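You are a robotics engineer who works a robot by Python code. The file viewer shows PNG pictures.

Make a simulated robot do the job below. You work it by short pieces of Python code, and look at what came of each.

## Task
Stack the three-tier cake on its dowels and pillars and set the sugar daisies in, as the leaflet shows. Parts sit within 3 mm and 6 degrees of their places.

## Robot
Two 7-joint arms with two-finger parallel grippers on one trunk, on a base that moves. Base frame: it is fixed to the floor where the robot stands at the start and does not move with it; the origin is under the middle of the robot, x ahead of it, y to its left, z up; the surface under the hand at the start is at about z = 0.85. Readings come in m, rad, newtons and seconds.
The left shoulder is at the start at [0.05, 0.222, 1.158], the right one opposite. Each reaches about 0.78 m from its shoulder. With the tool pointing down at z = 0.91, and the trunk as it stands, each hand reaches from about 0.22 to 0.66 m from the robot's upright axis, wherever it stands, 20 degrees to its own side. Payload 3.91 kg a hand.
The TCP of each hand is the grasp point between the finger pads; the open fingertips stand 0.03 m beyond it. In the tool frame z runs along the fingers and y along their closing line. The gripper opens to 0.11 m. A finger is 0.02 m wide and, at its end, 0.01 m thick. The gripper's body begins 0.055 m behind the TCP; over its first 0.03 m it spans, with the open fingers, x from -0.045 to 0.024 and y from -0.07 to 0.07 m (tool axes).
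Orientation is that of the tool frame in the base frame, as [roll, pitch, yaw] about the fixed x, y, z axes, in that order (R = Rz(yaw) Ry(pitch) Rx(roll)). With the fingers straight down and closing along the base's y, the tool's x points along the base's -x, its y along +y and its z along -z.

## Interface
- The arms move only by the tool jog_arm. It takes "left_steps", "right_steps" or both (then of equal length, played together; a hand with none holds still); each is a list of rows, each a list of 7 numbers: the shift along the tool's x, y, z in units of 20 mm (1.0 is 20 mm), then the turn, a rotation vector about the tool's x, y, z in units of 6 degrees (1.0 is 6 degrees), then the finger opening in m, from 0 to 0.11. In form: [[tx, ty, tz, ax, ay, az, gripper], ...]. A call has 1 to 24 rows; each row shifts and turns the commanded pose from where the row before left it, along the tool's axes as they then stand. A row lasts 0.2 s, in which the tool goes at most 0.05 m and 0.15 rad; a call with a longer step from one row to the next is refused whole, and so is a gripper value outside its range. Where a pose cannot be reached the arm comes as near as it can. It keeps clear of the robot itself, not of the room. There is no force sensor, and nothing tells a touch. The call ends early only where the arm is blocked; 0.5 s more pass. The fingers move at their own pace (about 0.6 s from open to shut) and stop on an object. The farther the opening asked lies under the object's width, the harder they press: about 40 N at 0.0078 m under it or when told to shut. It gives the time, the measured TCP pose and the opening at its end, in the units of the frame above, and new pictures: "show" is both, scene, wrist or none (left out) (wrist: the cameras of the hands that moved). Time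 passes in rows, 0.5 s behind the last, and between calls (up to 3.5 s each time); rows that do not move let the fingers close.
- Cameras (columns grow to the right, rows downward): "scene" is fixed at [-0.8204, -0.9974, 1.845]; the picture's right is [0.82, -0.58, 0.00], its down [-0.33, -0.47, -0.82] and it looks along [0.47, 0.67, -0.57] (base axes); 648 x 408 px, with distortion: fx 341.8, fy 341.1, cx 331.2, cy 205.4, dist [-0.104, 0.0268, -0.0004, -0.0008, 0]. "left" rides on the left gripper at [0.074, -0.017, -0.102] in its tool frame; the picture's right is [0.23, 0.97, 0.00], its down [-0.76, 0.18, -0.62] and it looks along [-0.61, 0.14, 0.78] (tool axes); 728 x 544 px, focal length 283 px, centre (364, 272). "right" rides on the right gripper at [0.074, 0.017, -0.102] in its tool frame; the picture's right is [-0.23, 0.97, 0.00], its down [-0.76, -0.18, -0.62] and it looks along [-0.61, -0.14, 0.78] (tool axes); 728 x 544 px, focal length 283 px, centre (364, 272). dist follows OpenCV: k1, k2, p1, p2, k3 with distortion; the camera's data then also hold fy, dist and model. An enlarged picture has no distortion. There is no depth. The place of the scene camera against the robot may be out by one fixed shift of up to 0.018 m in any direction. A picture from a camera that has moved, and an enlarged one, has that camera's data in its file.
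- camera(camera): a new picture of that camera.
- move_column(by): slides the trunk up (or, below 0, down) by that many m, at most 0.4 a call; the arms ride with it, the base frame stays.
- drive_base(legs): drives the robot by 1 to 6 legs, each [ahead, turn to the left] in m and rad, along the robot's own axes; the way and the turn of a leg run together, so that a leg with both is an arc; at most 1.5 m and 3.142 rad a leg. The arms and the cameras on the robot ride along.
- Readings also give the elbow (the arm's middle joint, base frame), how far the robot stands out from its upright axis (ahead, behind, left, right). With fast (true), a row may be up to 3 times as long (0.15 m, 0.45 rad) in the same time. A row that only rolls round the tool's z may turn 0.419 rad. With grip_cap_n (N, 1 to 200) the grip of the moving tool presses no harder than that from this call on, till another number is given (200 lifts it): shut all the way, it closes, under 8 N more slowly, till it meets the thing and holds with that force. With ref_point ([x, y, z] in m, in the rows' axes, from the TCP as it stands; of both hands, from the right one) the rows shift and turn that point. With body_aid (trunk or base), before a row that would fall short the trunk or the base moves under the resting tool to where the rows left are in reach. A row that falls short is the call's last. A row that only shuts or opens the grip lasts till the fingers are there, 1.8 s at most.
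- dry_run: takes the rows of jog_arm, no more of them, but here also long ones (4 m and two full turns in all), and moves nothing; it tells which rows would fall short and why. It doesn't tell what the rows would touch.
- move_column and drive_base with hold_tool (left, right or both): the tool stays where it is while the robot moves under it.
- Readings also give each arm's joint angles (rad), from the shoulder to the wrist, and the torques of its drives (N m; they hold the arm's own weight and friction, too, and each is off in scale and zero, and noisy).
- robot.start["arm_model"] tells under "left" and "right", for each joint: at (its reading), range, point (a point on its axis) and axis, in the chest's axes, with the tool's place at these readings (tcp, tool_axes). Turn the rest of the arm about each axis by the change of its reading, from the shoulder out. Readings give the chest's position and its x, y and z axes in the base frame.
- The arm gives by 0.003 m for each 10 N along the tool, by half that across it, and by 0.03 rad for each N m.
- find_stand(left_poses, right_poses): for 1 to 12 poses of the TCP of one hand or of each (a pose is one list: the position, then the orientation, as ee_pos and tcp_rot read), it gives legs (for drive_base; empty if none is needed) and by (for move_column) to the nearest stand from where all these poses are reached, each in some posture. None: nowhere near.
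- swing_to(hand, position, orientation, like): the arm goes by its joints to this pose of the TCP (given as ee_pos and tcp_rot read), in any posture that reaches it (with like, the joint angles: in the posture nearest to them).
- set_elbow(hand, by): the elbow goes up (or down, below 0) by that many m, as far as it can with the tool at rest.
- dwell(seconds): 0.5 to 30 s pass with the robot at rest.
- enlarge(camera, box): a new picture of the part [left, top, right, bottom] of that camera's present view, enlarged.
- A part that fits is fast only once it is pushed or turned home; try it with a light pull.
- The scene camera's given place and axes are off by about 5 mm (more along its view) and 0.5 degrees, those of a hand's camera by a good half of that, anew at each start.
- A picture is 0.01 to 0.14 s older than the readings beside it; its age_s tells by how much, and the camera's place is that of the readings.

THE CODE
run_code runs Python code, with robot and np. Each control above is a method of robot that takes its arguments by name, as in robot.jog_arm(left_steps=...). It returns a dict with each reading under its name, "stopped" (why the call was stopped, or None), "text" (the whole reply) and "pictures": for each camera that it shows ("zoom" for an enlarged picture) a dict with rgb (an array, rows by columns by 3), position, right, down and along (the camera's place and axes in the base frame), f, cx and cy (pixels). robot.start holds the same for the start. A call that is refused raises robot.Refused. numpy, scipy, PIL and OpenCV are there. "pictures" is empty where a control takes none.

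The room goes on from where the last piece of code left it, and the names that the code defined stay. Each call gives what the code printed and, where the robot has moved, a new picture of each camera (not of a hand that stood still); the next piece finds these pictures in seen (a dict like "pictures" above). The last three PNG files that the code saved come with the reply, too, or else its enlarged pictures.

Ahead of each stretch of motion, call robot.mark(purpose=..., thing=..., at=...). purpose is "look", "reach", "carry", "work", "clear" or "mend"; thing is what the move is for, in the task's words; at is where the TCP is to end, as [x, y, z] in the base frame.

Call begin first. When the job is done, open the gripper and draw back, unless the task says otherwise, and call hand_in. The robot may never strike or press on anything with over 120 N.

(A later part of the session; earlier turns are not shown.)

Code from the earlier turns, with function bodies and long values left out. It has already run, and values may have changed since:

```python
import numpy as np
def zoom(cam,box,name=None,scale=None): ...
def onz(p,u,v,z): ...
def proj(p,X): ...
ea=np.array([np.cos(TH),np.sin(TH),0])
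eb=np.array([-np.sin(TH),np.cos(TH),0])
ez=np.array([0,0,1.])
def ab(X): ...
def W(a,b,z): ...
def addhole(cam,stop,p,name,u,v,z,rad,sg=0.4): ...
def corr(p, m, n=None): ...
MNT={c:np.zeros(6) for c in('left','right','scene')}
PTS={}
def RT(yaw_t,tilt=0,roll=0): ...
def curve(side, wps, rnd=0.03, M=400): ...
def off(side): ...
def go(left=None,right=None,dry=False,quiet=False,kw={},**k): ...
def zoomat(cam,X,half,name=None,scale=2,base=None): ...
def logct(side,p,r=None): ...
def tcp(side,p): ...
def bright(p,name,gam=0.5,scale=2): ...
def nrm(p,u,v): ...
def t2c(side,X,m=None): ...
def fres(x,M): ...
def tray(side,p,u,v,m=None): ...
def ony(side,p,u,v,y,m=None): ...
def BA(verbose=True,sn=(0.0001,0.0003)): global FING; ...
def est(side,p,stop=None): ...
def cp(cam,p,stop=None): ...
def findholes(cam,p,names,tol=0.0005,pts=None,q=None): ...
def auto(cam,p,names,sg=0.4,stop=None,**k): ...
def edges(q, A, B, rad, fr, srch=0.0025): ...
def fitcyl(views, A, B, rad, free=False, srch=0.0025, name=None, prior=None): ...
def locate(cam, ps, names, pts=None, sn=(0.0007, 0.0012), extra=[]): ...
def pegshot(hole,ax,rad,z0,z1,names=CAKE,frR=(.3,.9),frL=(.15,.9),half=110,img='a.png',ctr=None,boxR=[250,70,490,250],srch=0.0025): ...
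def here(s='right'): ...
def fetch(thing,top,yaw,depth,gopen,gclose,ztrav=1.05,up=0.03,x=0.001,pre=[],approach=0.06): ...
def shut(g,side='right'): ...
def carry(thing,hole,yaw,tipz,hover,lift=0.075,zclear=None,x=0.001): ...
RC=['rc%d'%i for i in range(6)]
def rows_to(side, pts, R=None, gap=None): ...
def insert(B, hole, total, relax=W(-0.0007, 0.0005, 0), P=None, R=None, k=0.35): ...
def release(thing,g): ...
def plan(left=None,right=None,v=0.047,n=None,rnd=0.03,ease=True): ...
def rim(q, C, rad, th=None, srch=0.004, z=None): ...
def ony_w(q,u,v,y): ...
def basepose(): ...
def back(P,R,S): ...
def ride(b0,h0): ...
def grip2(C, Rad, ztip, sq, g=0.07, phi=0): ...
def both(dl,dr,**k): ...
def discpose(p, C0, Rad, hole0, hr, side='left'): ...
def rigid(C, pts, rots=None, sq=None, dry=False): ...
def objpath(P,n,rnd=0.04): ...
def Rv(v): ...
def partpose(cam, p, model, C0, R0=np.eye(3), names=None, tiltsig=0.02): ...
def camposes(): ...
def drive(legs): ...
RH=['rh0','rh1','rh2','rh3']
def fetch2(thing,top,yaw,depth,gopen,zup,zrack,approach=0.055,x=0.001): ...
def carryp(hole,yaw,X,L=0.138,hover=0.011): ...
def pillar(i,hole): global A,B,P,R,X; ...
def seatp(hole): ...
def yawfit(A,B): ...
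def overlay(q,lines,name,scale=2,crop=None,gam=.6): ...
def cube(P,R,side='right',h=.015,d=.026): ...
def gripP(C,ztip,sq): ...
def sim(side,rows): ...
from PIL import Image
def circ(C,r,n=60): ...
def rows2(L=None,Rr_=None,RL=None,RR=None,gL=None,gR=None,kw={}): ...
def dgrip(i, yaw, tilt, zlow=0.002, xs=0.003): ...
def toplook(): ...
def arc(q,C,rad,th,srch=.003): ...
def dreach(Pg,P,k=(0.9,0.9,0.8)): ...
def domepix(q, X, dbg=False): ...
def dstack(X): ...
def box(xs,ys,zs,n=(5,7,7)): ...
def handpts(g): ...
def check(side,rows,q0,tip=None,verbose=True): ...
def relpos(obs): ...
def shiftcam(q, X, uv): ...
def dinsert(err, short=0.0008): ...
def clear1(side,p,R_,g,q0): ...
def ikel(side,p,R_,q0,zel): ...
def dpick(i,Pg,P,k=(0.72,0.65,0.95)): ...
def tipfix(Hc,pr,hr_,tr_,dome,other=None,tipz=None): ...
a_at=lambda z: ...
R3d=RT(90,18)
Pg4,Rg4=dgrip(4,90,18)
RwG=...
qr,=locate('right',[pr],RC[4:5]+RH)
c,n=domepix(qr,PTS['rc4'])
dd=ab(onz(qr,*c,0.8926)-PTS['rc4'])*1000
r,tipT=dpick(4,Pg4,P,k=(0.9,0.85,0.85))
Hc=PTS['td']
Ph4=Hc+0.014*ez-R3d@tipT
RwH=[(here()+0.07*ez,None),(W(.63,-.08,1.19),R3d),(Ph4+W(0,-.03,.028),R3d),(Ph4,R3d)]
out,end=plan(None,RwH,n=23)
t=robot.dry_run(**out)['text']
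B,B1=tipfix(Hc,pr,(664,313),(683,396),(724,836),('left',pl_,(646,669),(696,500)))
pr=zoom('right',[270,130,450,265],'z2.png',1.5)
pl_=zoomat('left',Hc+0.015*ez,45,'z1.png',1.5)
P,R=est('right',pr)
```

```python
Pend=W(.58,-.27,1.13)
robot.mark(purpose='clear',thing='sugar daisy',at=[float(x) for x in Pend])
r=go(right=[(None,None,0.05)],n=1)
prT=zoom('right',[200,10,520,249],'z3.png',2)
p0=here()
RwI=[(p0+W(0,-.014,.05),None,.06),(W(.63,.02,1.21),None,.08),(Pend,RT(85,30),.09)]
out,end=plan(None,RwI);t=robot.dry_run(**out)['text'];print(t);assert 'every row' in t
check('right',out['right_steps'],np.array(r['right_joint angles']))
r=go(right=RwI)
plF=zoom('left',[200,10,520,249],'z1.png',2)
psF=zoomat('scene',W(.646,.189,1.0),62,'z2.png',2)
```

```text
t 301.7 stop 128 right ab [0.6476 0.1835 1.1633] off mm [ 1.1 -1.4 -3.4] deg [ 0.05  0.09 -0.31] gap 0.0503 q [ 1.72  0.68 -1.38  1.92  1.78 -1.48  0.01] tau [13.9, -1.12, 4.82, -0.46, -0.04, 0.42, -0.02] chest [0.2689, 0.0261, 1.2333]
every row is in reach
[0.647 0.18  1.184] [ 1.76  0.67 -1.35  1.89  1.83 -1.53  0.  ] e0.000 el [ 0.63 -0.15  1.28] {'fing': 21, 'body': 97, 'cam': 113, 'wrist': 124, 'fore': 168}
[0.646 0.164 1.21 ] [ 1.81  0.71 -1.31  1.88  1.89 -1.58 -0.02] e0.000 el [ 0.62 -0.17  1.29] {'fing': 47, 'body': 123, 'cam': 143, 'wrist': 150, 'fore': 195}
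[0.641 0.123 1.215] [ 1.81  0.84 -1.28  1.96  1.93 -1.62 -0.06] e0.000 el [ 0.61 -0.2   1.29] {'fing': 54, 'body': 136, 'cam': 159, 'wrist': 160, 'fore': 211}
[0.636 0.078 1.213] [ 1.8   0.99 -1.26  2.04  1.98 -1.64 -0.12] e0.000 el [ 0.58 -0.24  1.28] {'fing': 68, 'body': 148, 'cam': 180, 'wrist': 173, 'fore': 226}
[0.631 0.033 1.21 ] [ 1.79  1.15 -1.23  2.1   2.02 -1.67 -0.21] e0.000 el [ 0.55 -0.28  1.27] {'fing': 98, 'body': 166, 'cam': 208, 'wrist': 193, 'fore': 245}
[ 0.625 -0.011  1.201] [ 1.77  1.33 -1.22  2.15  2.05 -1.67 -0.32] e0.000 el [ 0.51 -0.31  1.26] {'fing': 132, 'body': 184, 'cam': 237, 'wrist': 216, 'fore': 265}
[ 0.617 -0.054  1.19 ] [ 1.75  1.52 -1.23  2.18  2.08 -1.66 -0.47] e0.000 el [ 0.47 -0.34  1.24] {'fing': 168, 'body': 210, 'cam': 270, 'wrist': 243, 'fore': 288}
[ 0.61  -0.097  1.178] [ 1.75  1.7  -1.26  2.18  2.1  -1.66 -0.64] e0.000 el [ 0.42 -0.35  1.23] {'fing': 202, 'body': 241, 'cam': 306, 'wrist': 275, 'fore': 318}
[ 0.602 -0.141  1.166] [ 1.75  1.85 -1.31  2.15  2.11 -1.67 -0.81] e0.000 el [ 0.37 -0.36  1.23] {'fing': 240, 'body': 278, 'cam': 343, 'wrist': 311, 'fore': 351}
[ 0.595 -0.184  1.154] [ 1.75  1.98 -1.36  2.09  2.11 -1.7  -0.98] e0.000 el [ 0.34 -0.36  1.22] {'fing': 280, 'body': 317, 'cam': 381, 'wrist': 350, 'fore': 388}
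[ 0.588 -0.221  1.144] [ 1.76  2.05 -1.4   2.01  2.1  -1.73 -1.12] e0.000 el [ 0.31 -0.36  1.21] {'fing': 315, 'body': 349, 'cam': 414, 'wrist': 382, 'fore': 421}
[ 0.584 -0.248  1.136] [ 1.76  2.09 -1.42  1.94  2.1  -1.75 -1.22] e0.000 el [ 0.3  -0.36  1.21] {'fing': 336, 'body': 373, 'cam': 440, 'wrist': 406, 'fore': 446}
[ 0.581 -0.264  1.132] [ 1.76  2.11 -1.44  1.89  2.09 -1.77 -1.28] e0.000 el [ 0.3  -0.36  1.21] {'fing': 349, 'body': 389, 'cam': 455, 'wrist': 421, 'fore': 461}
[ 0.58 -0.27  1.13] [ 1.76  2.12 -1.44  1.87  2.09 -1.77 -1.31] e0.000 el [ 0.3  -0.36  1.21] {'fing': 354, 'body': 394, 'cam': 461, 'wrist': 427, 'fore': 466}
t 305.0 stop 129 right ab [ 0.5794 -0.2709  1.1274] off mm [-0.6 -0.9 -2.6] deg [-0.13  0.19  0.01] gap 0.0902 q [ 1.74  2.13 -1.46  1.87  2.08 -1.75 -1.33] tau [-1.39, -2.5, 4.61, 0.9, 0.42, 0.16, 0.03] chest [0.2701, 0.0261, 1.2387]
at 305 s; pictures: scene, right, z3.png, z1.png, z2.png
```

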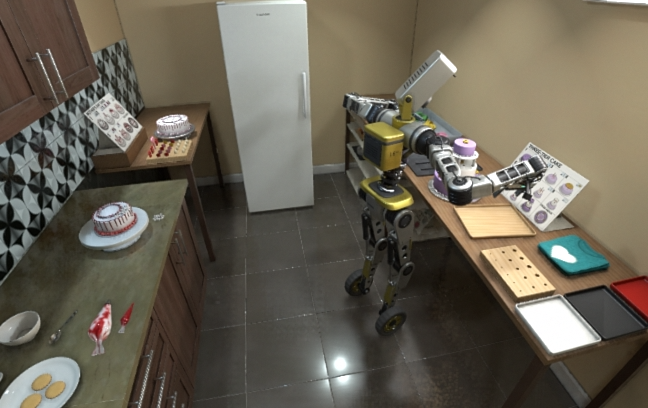

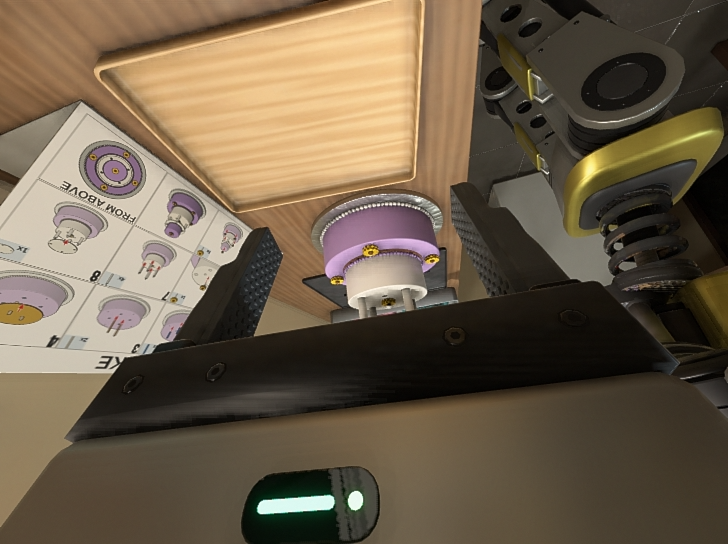

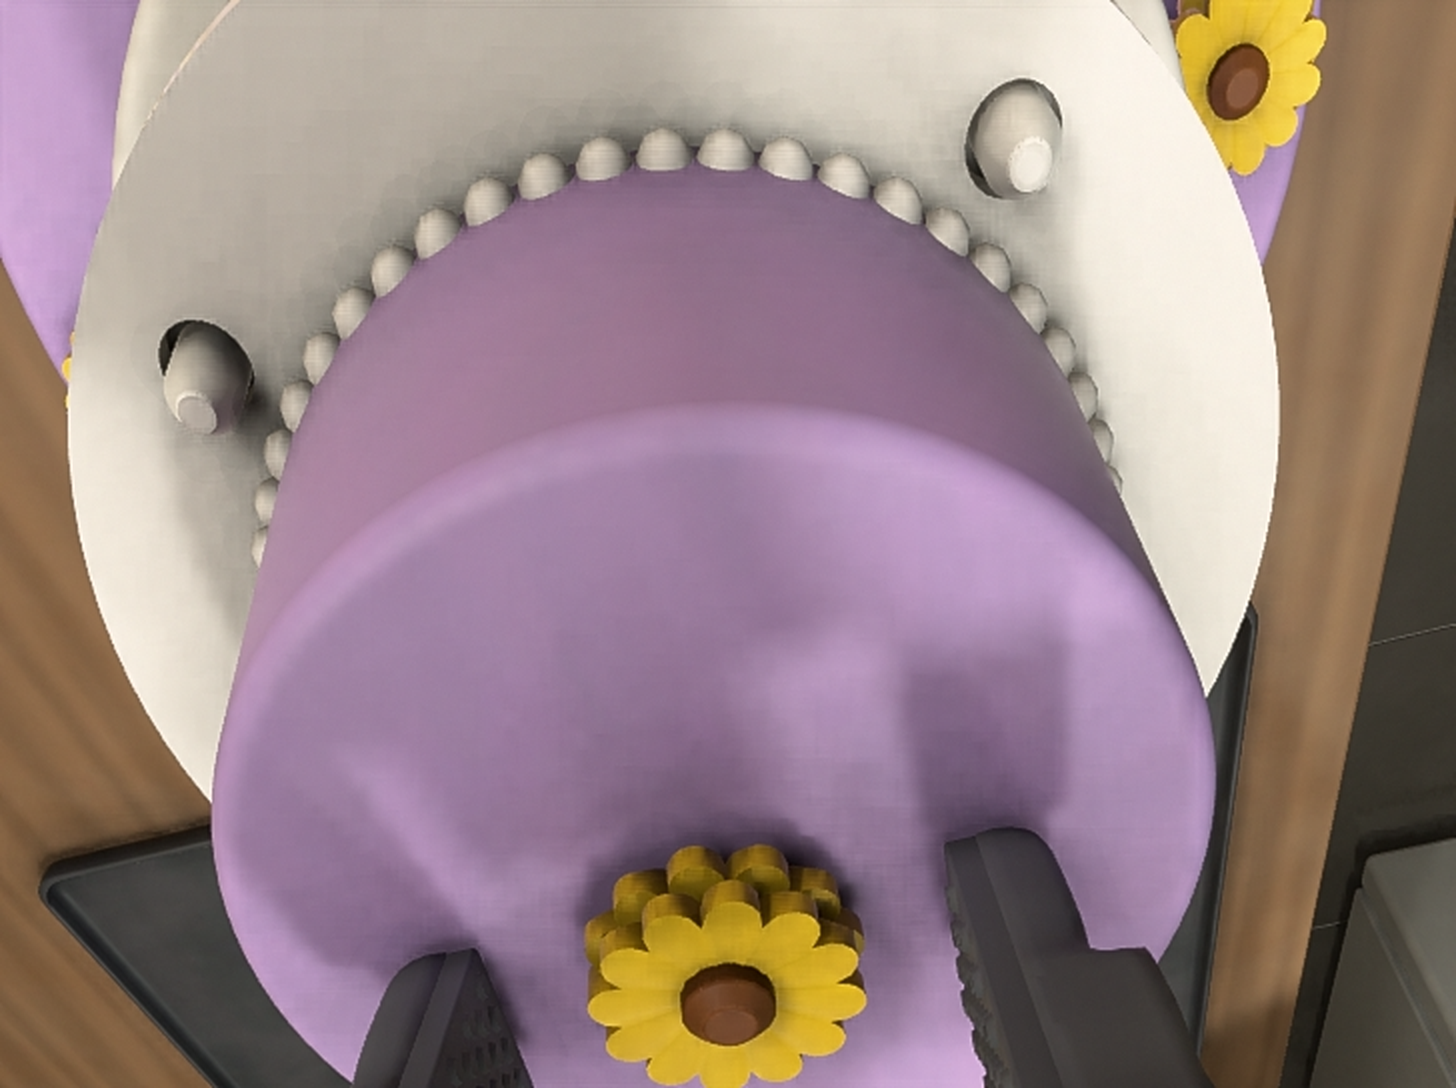

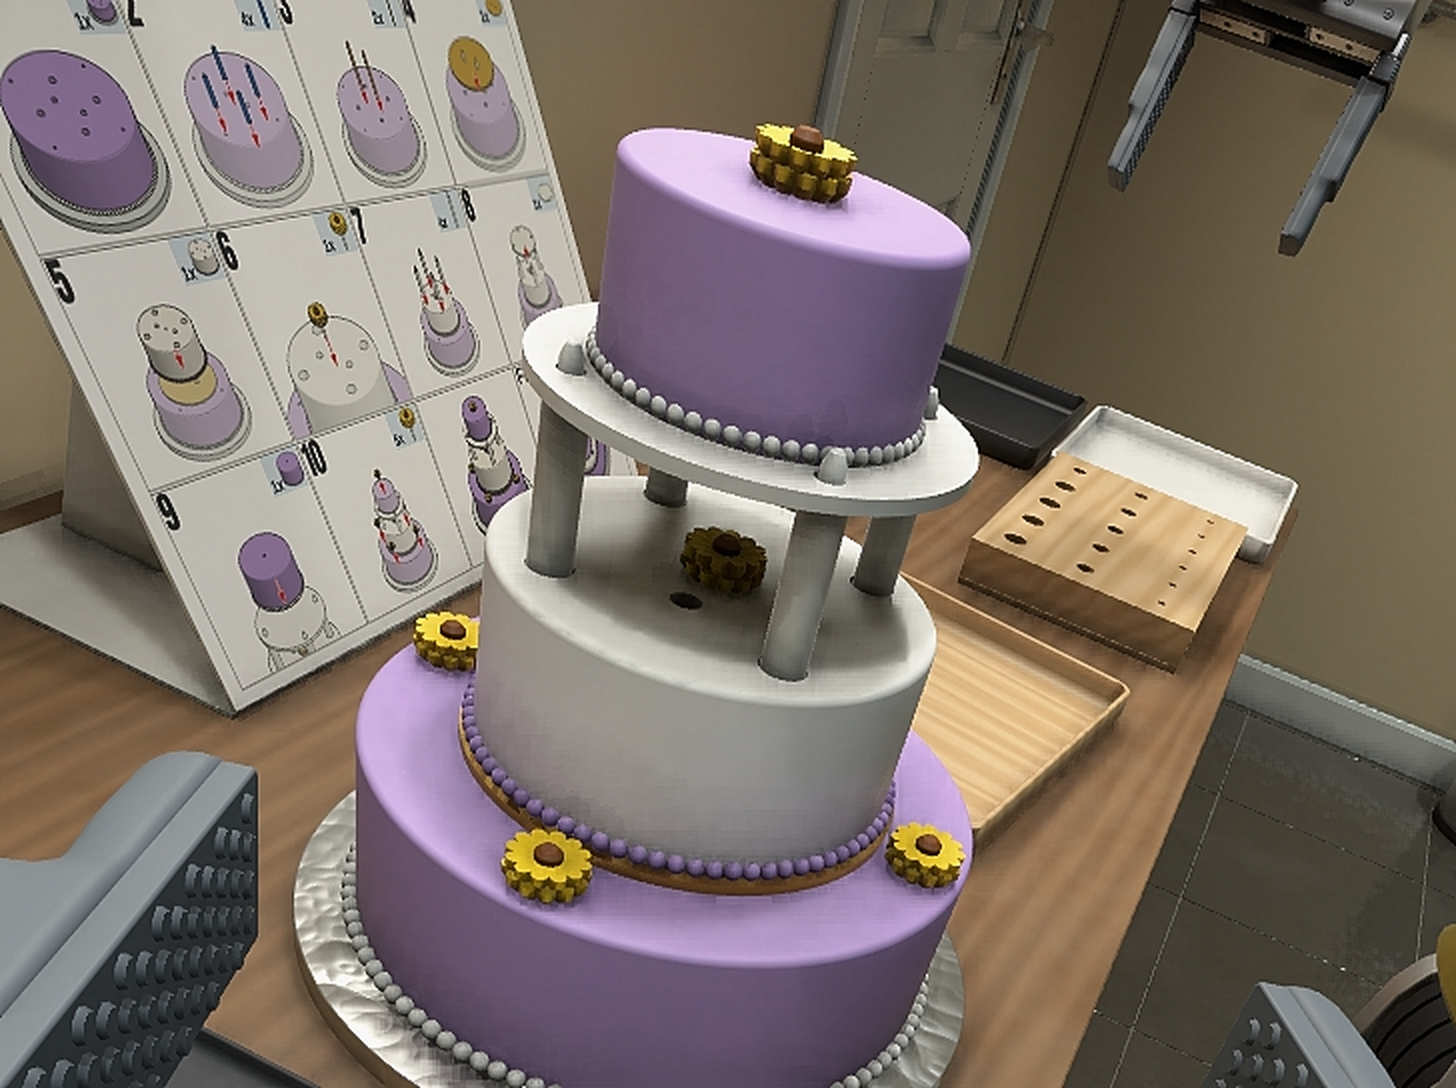

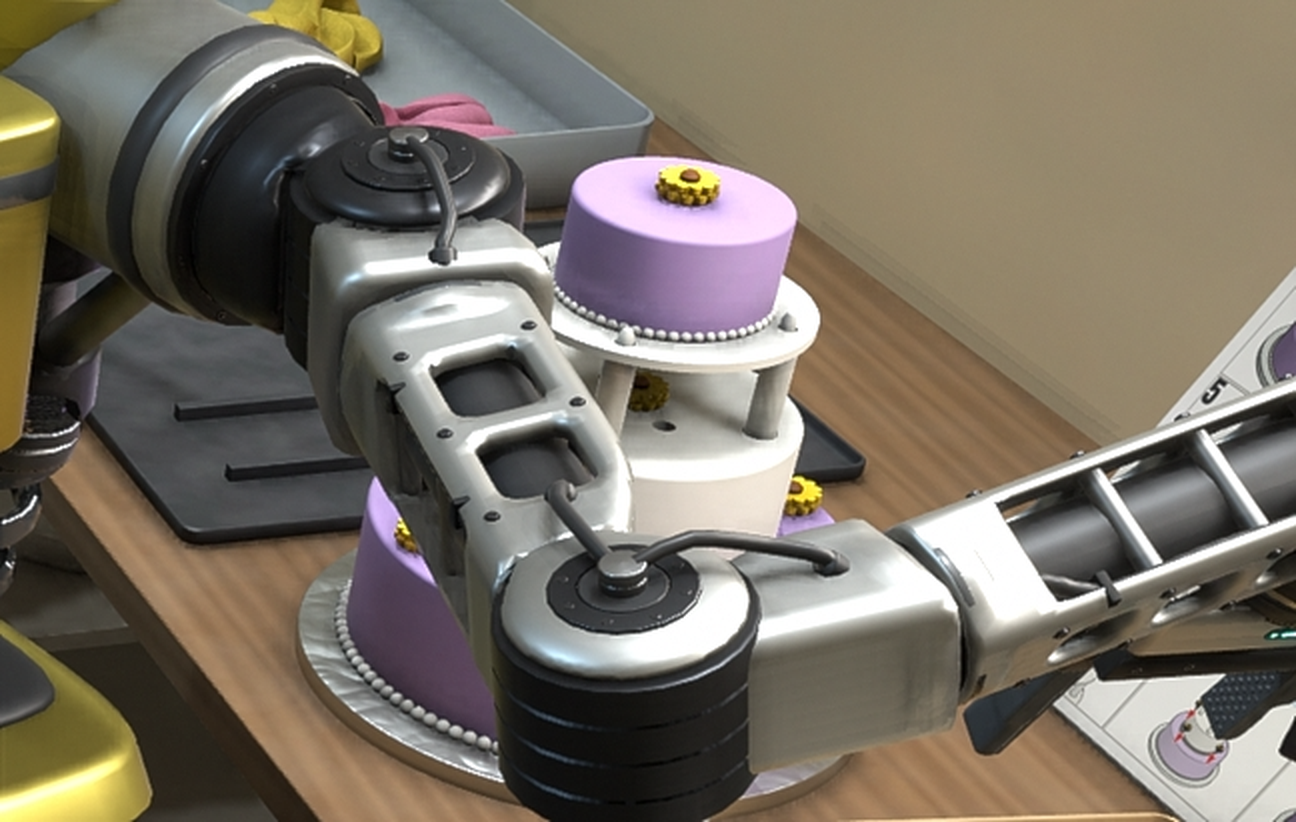

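```python
q=corr(prT,MNT['right'])
Cp_,rp,e=rim(q,W(.6465,.1888,1.0761),0.076,np.r_[np.arange(-195,-150,1.5),np.arange(-40,25,1.5)],0.0025);print('plate',ab(Cp_),round(rp,4),e)
Ct_,rt,e=rim(q,W(.6465,.1888,1.129),0.054,np.r_[np.arange(-205,-172,1.5),np.arange(-8,25,1.5)],0.0025);print('top tier',ab(Ct_),round(rt,4),e)
Dt=onz(q,731/2,1021/2,1.131+.0136);print('top daisy dome',ab(Dt))
print('tier-plate mm',ab(Ct_-Cp_)[:2]*1000,'daisy-tier',ab(Dt-Ct_)[:2]*1000)
prF=zoom('right',[300,190,460,310]);qr=cp('right',prF);ql=cp('left',plF)
def cross(X,s=.004): return [([X-s*ea,X+s*ea],(255,0,0)),([X-s*eb,X+s*eb],(255,0,0))]
seats={k:PTS[k] for k in('cd0','cd1','cd2','cd3','md@c','td')}
lines=[l for X in seats.values() for l in cross(X+.0136*ez)]
lines+=[(circ(X+.0102*ez,.015),(0,255,255)) for X in seats.values()]
im=overlay(qr,lines,None,2,gam=1);Image.fromarray(im[::-1,::-1]).save('z2.png')
overlay(ql,lines,'z1.png',2,gam=1)
```

```text
plate [0.6458 0.189  1.0761] 0.0759 4.790794815161953e-05
top tier [0.6456 0.1902 1.129 ] 0.0537 5.021643617198618e-05
top daisy dome [0.6459 0.1896 1.1446]
tier-plate mm [-0.1642  1.1335] daisy-tier [ 0.2988 -0.5545]
at 305 s; pictures: z2.png, z1.png
```

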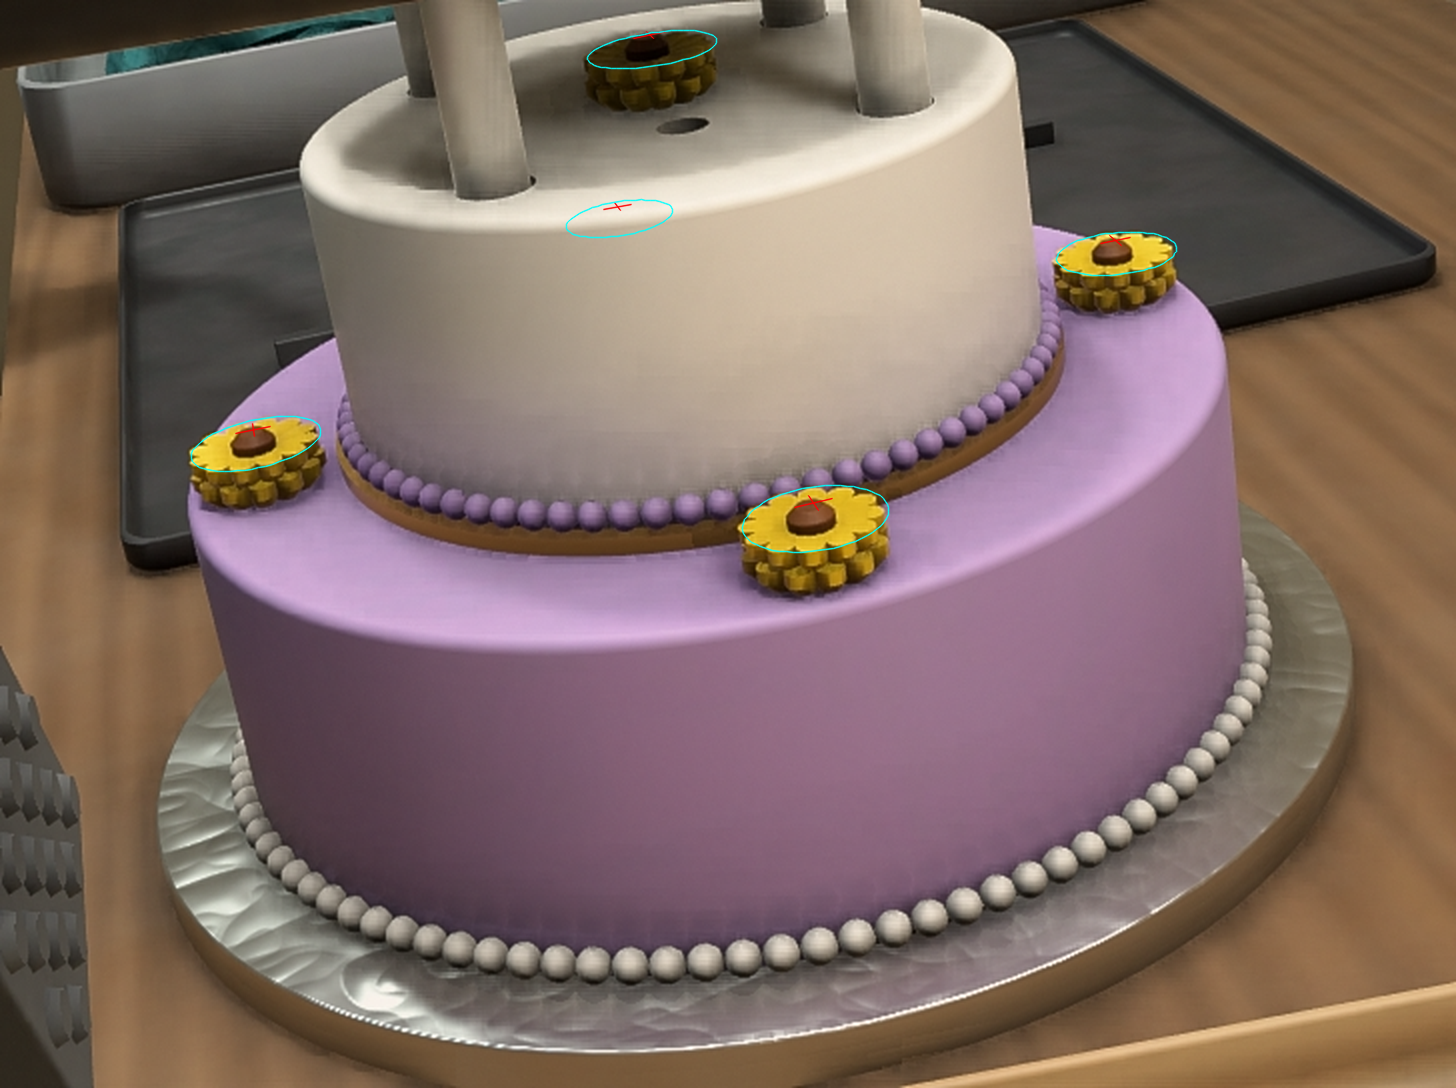

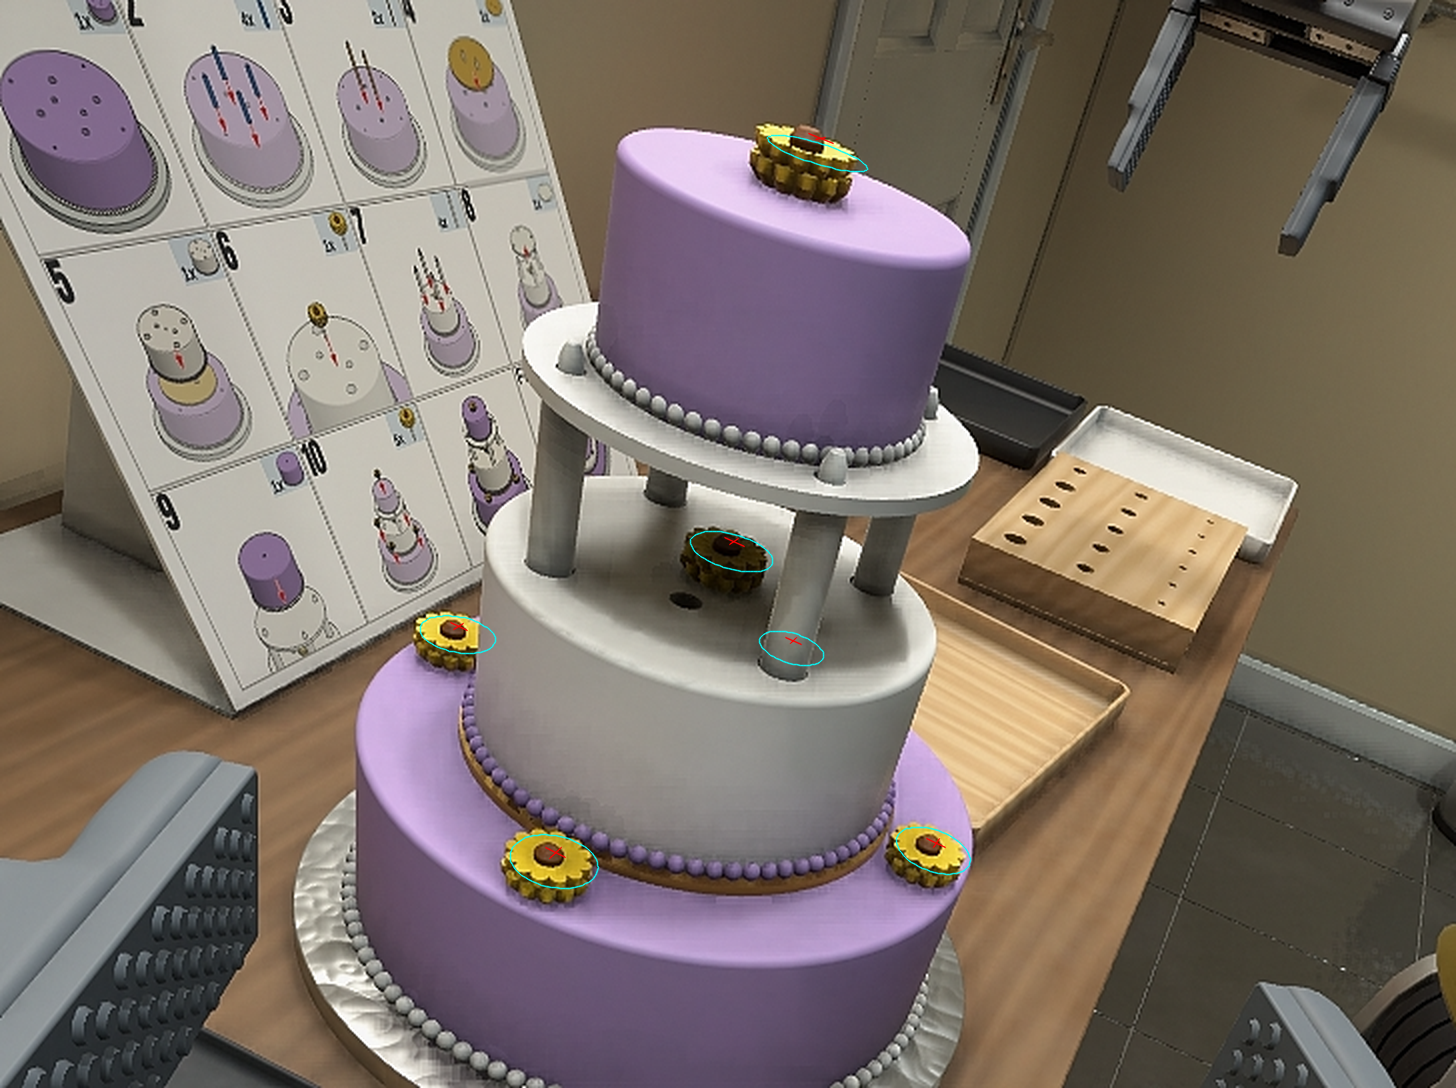

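```python
pa=zoomat('left',PTS['td']+0.015*ez,45,'z1.png',1.5)
pb=zoomat('left',W(.646,.21,1.07),62,'z2.png',2)
```

```text
at 305 s; pictures: z1.png, z2.png
```

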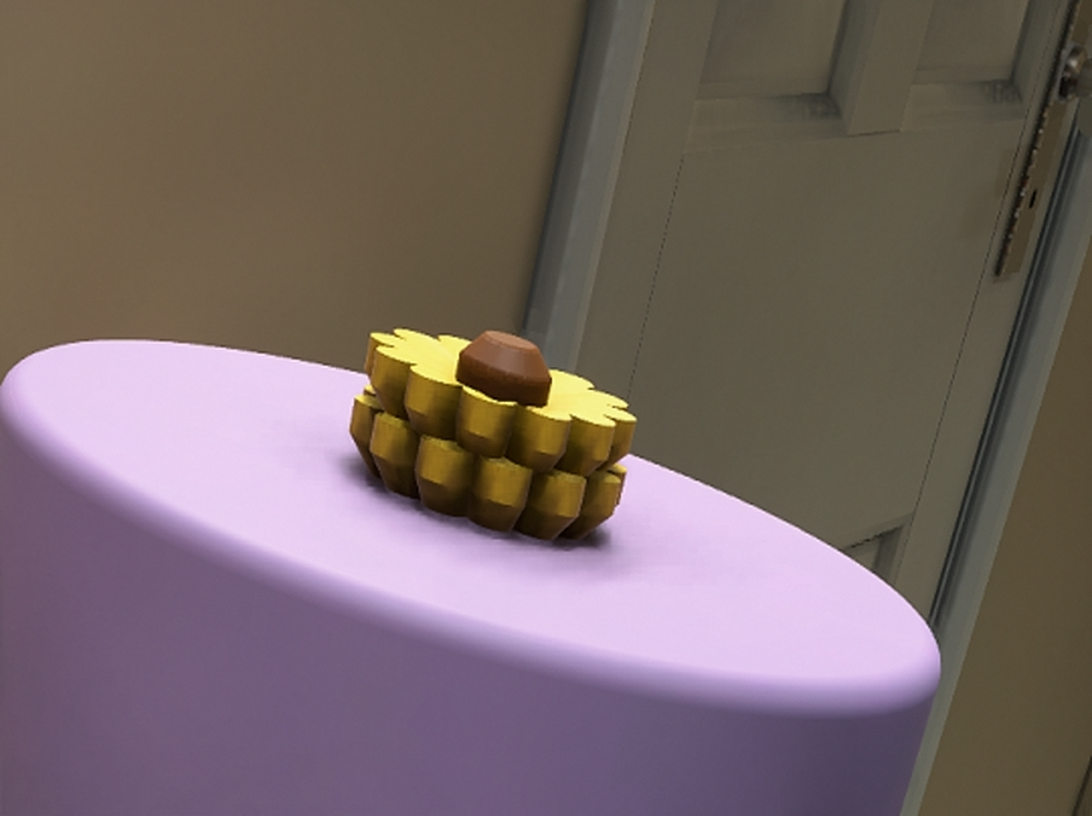

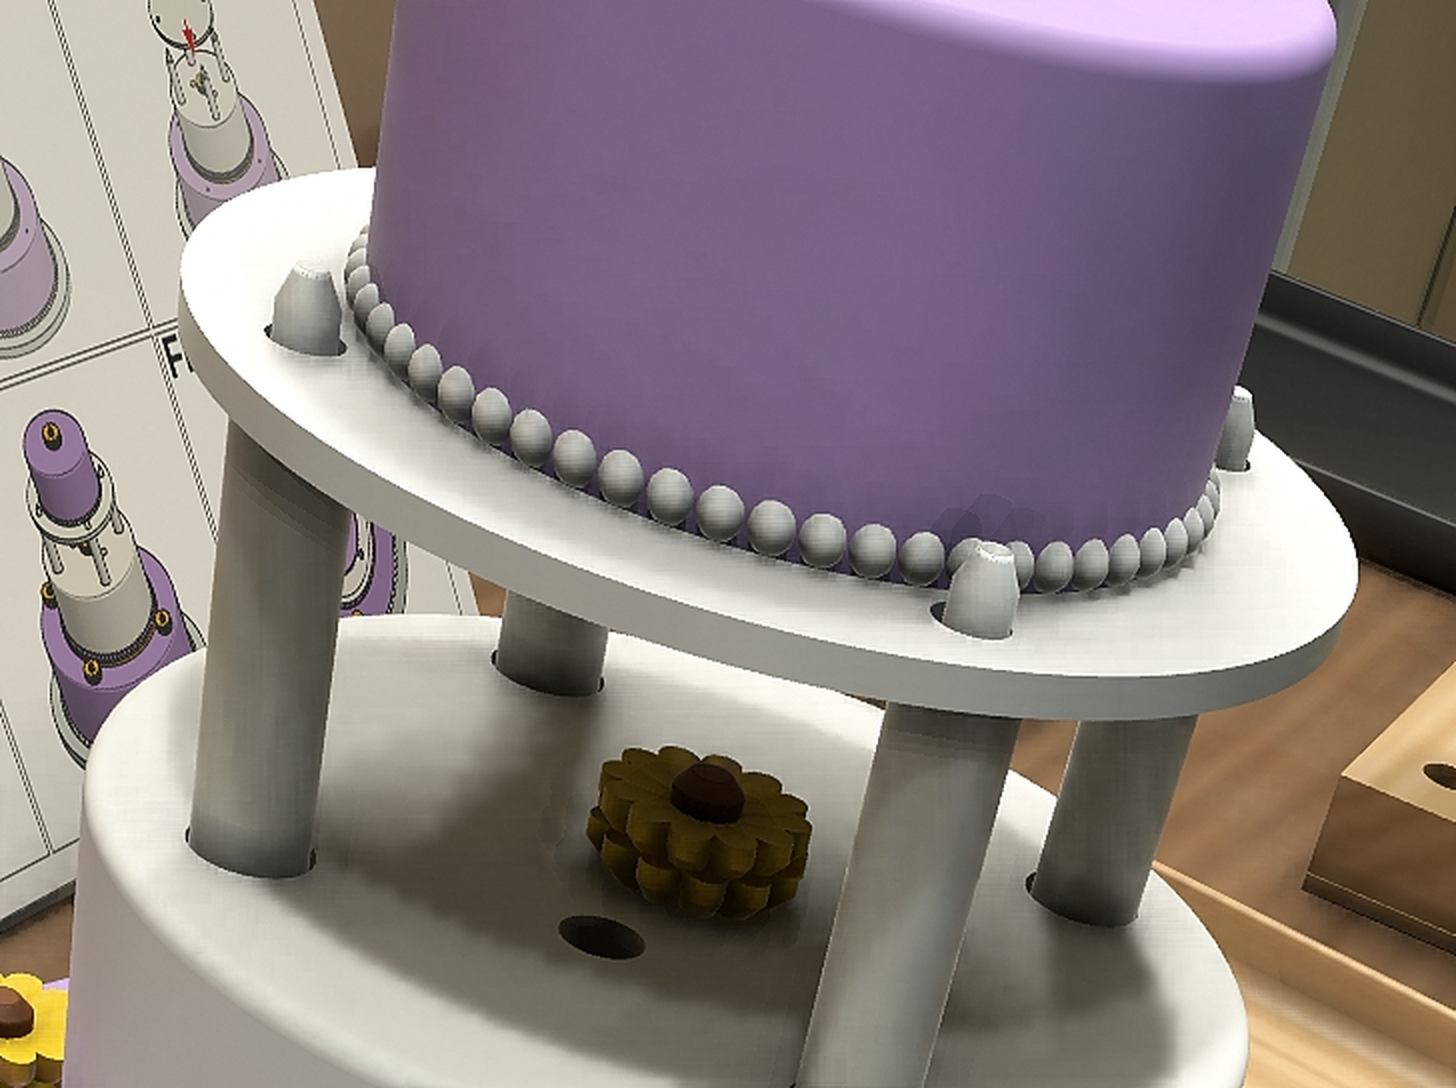

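Request:
hand_in()

```text
Handed in.
```

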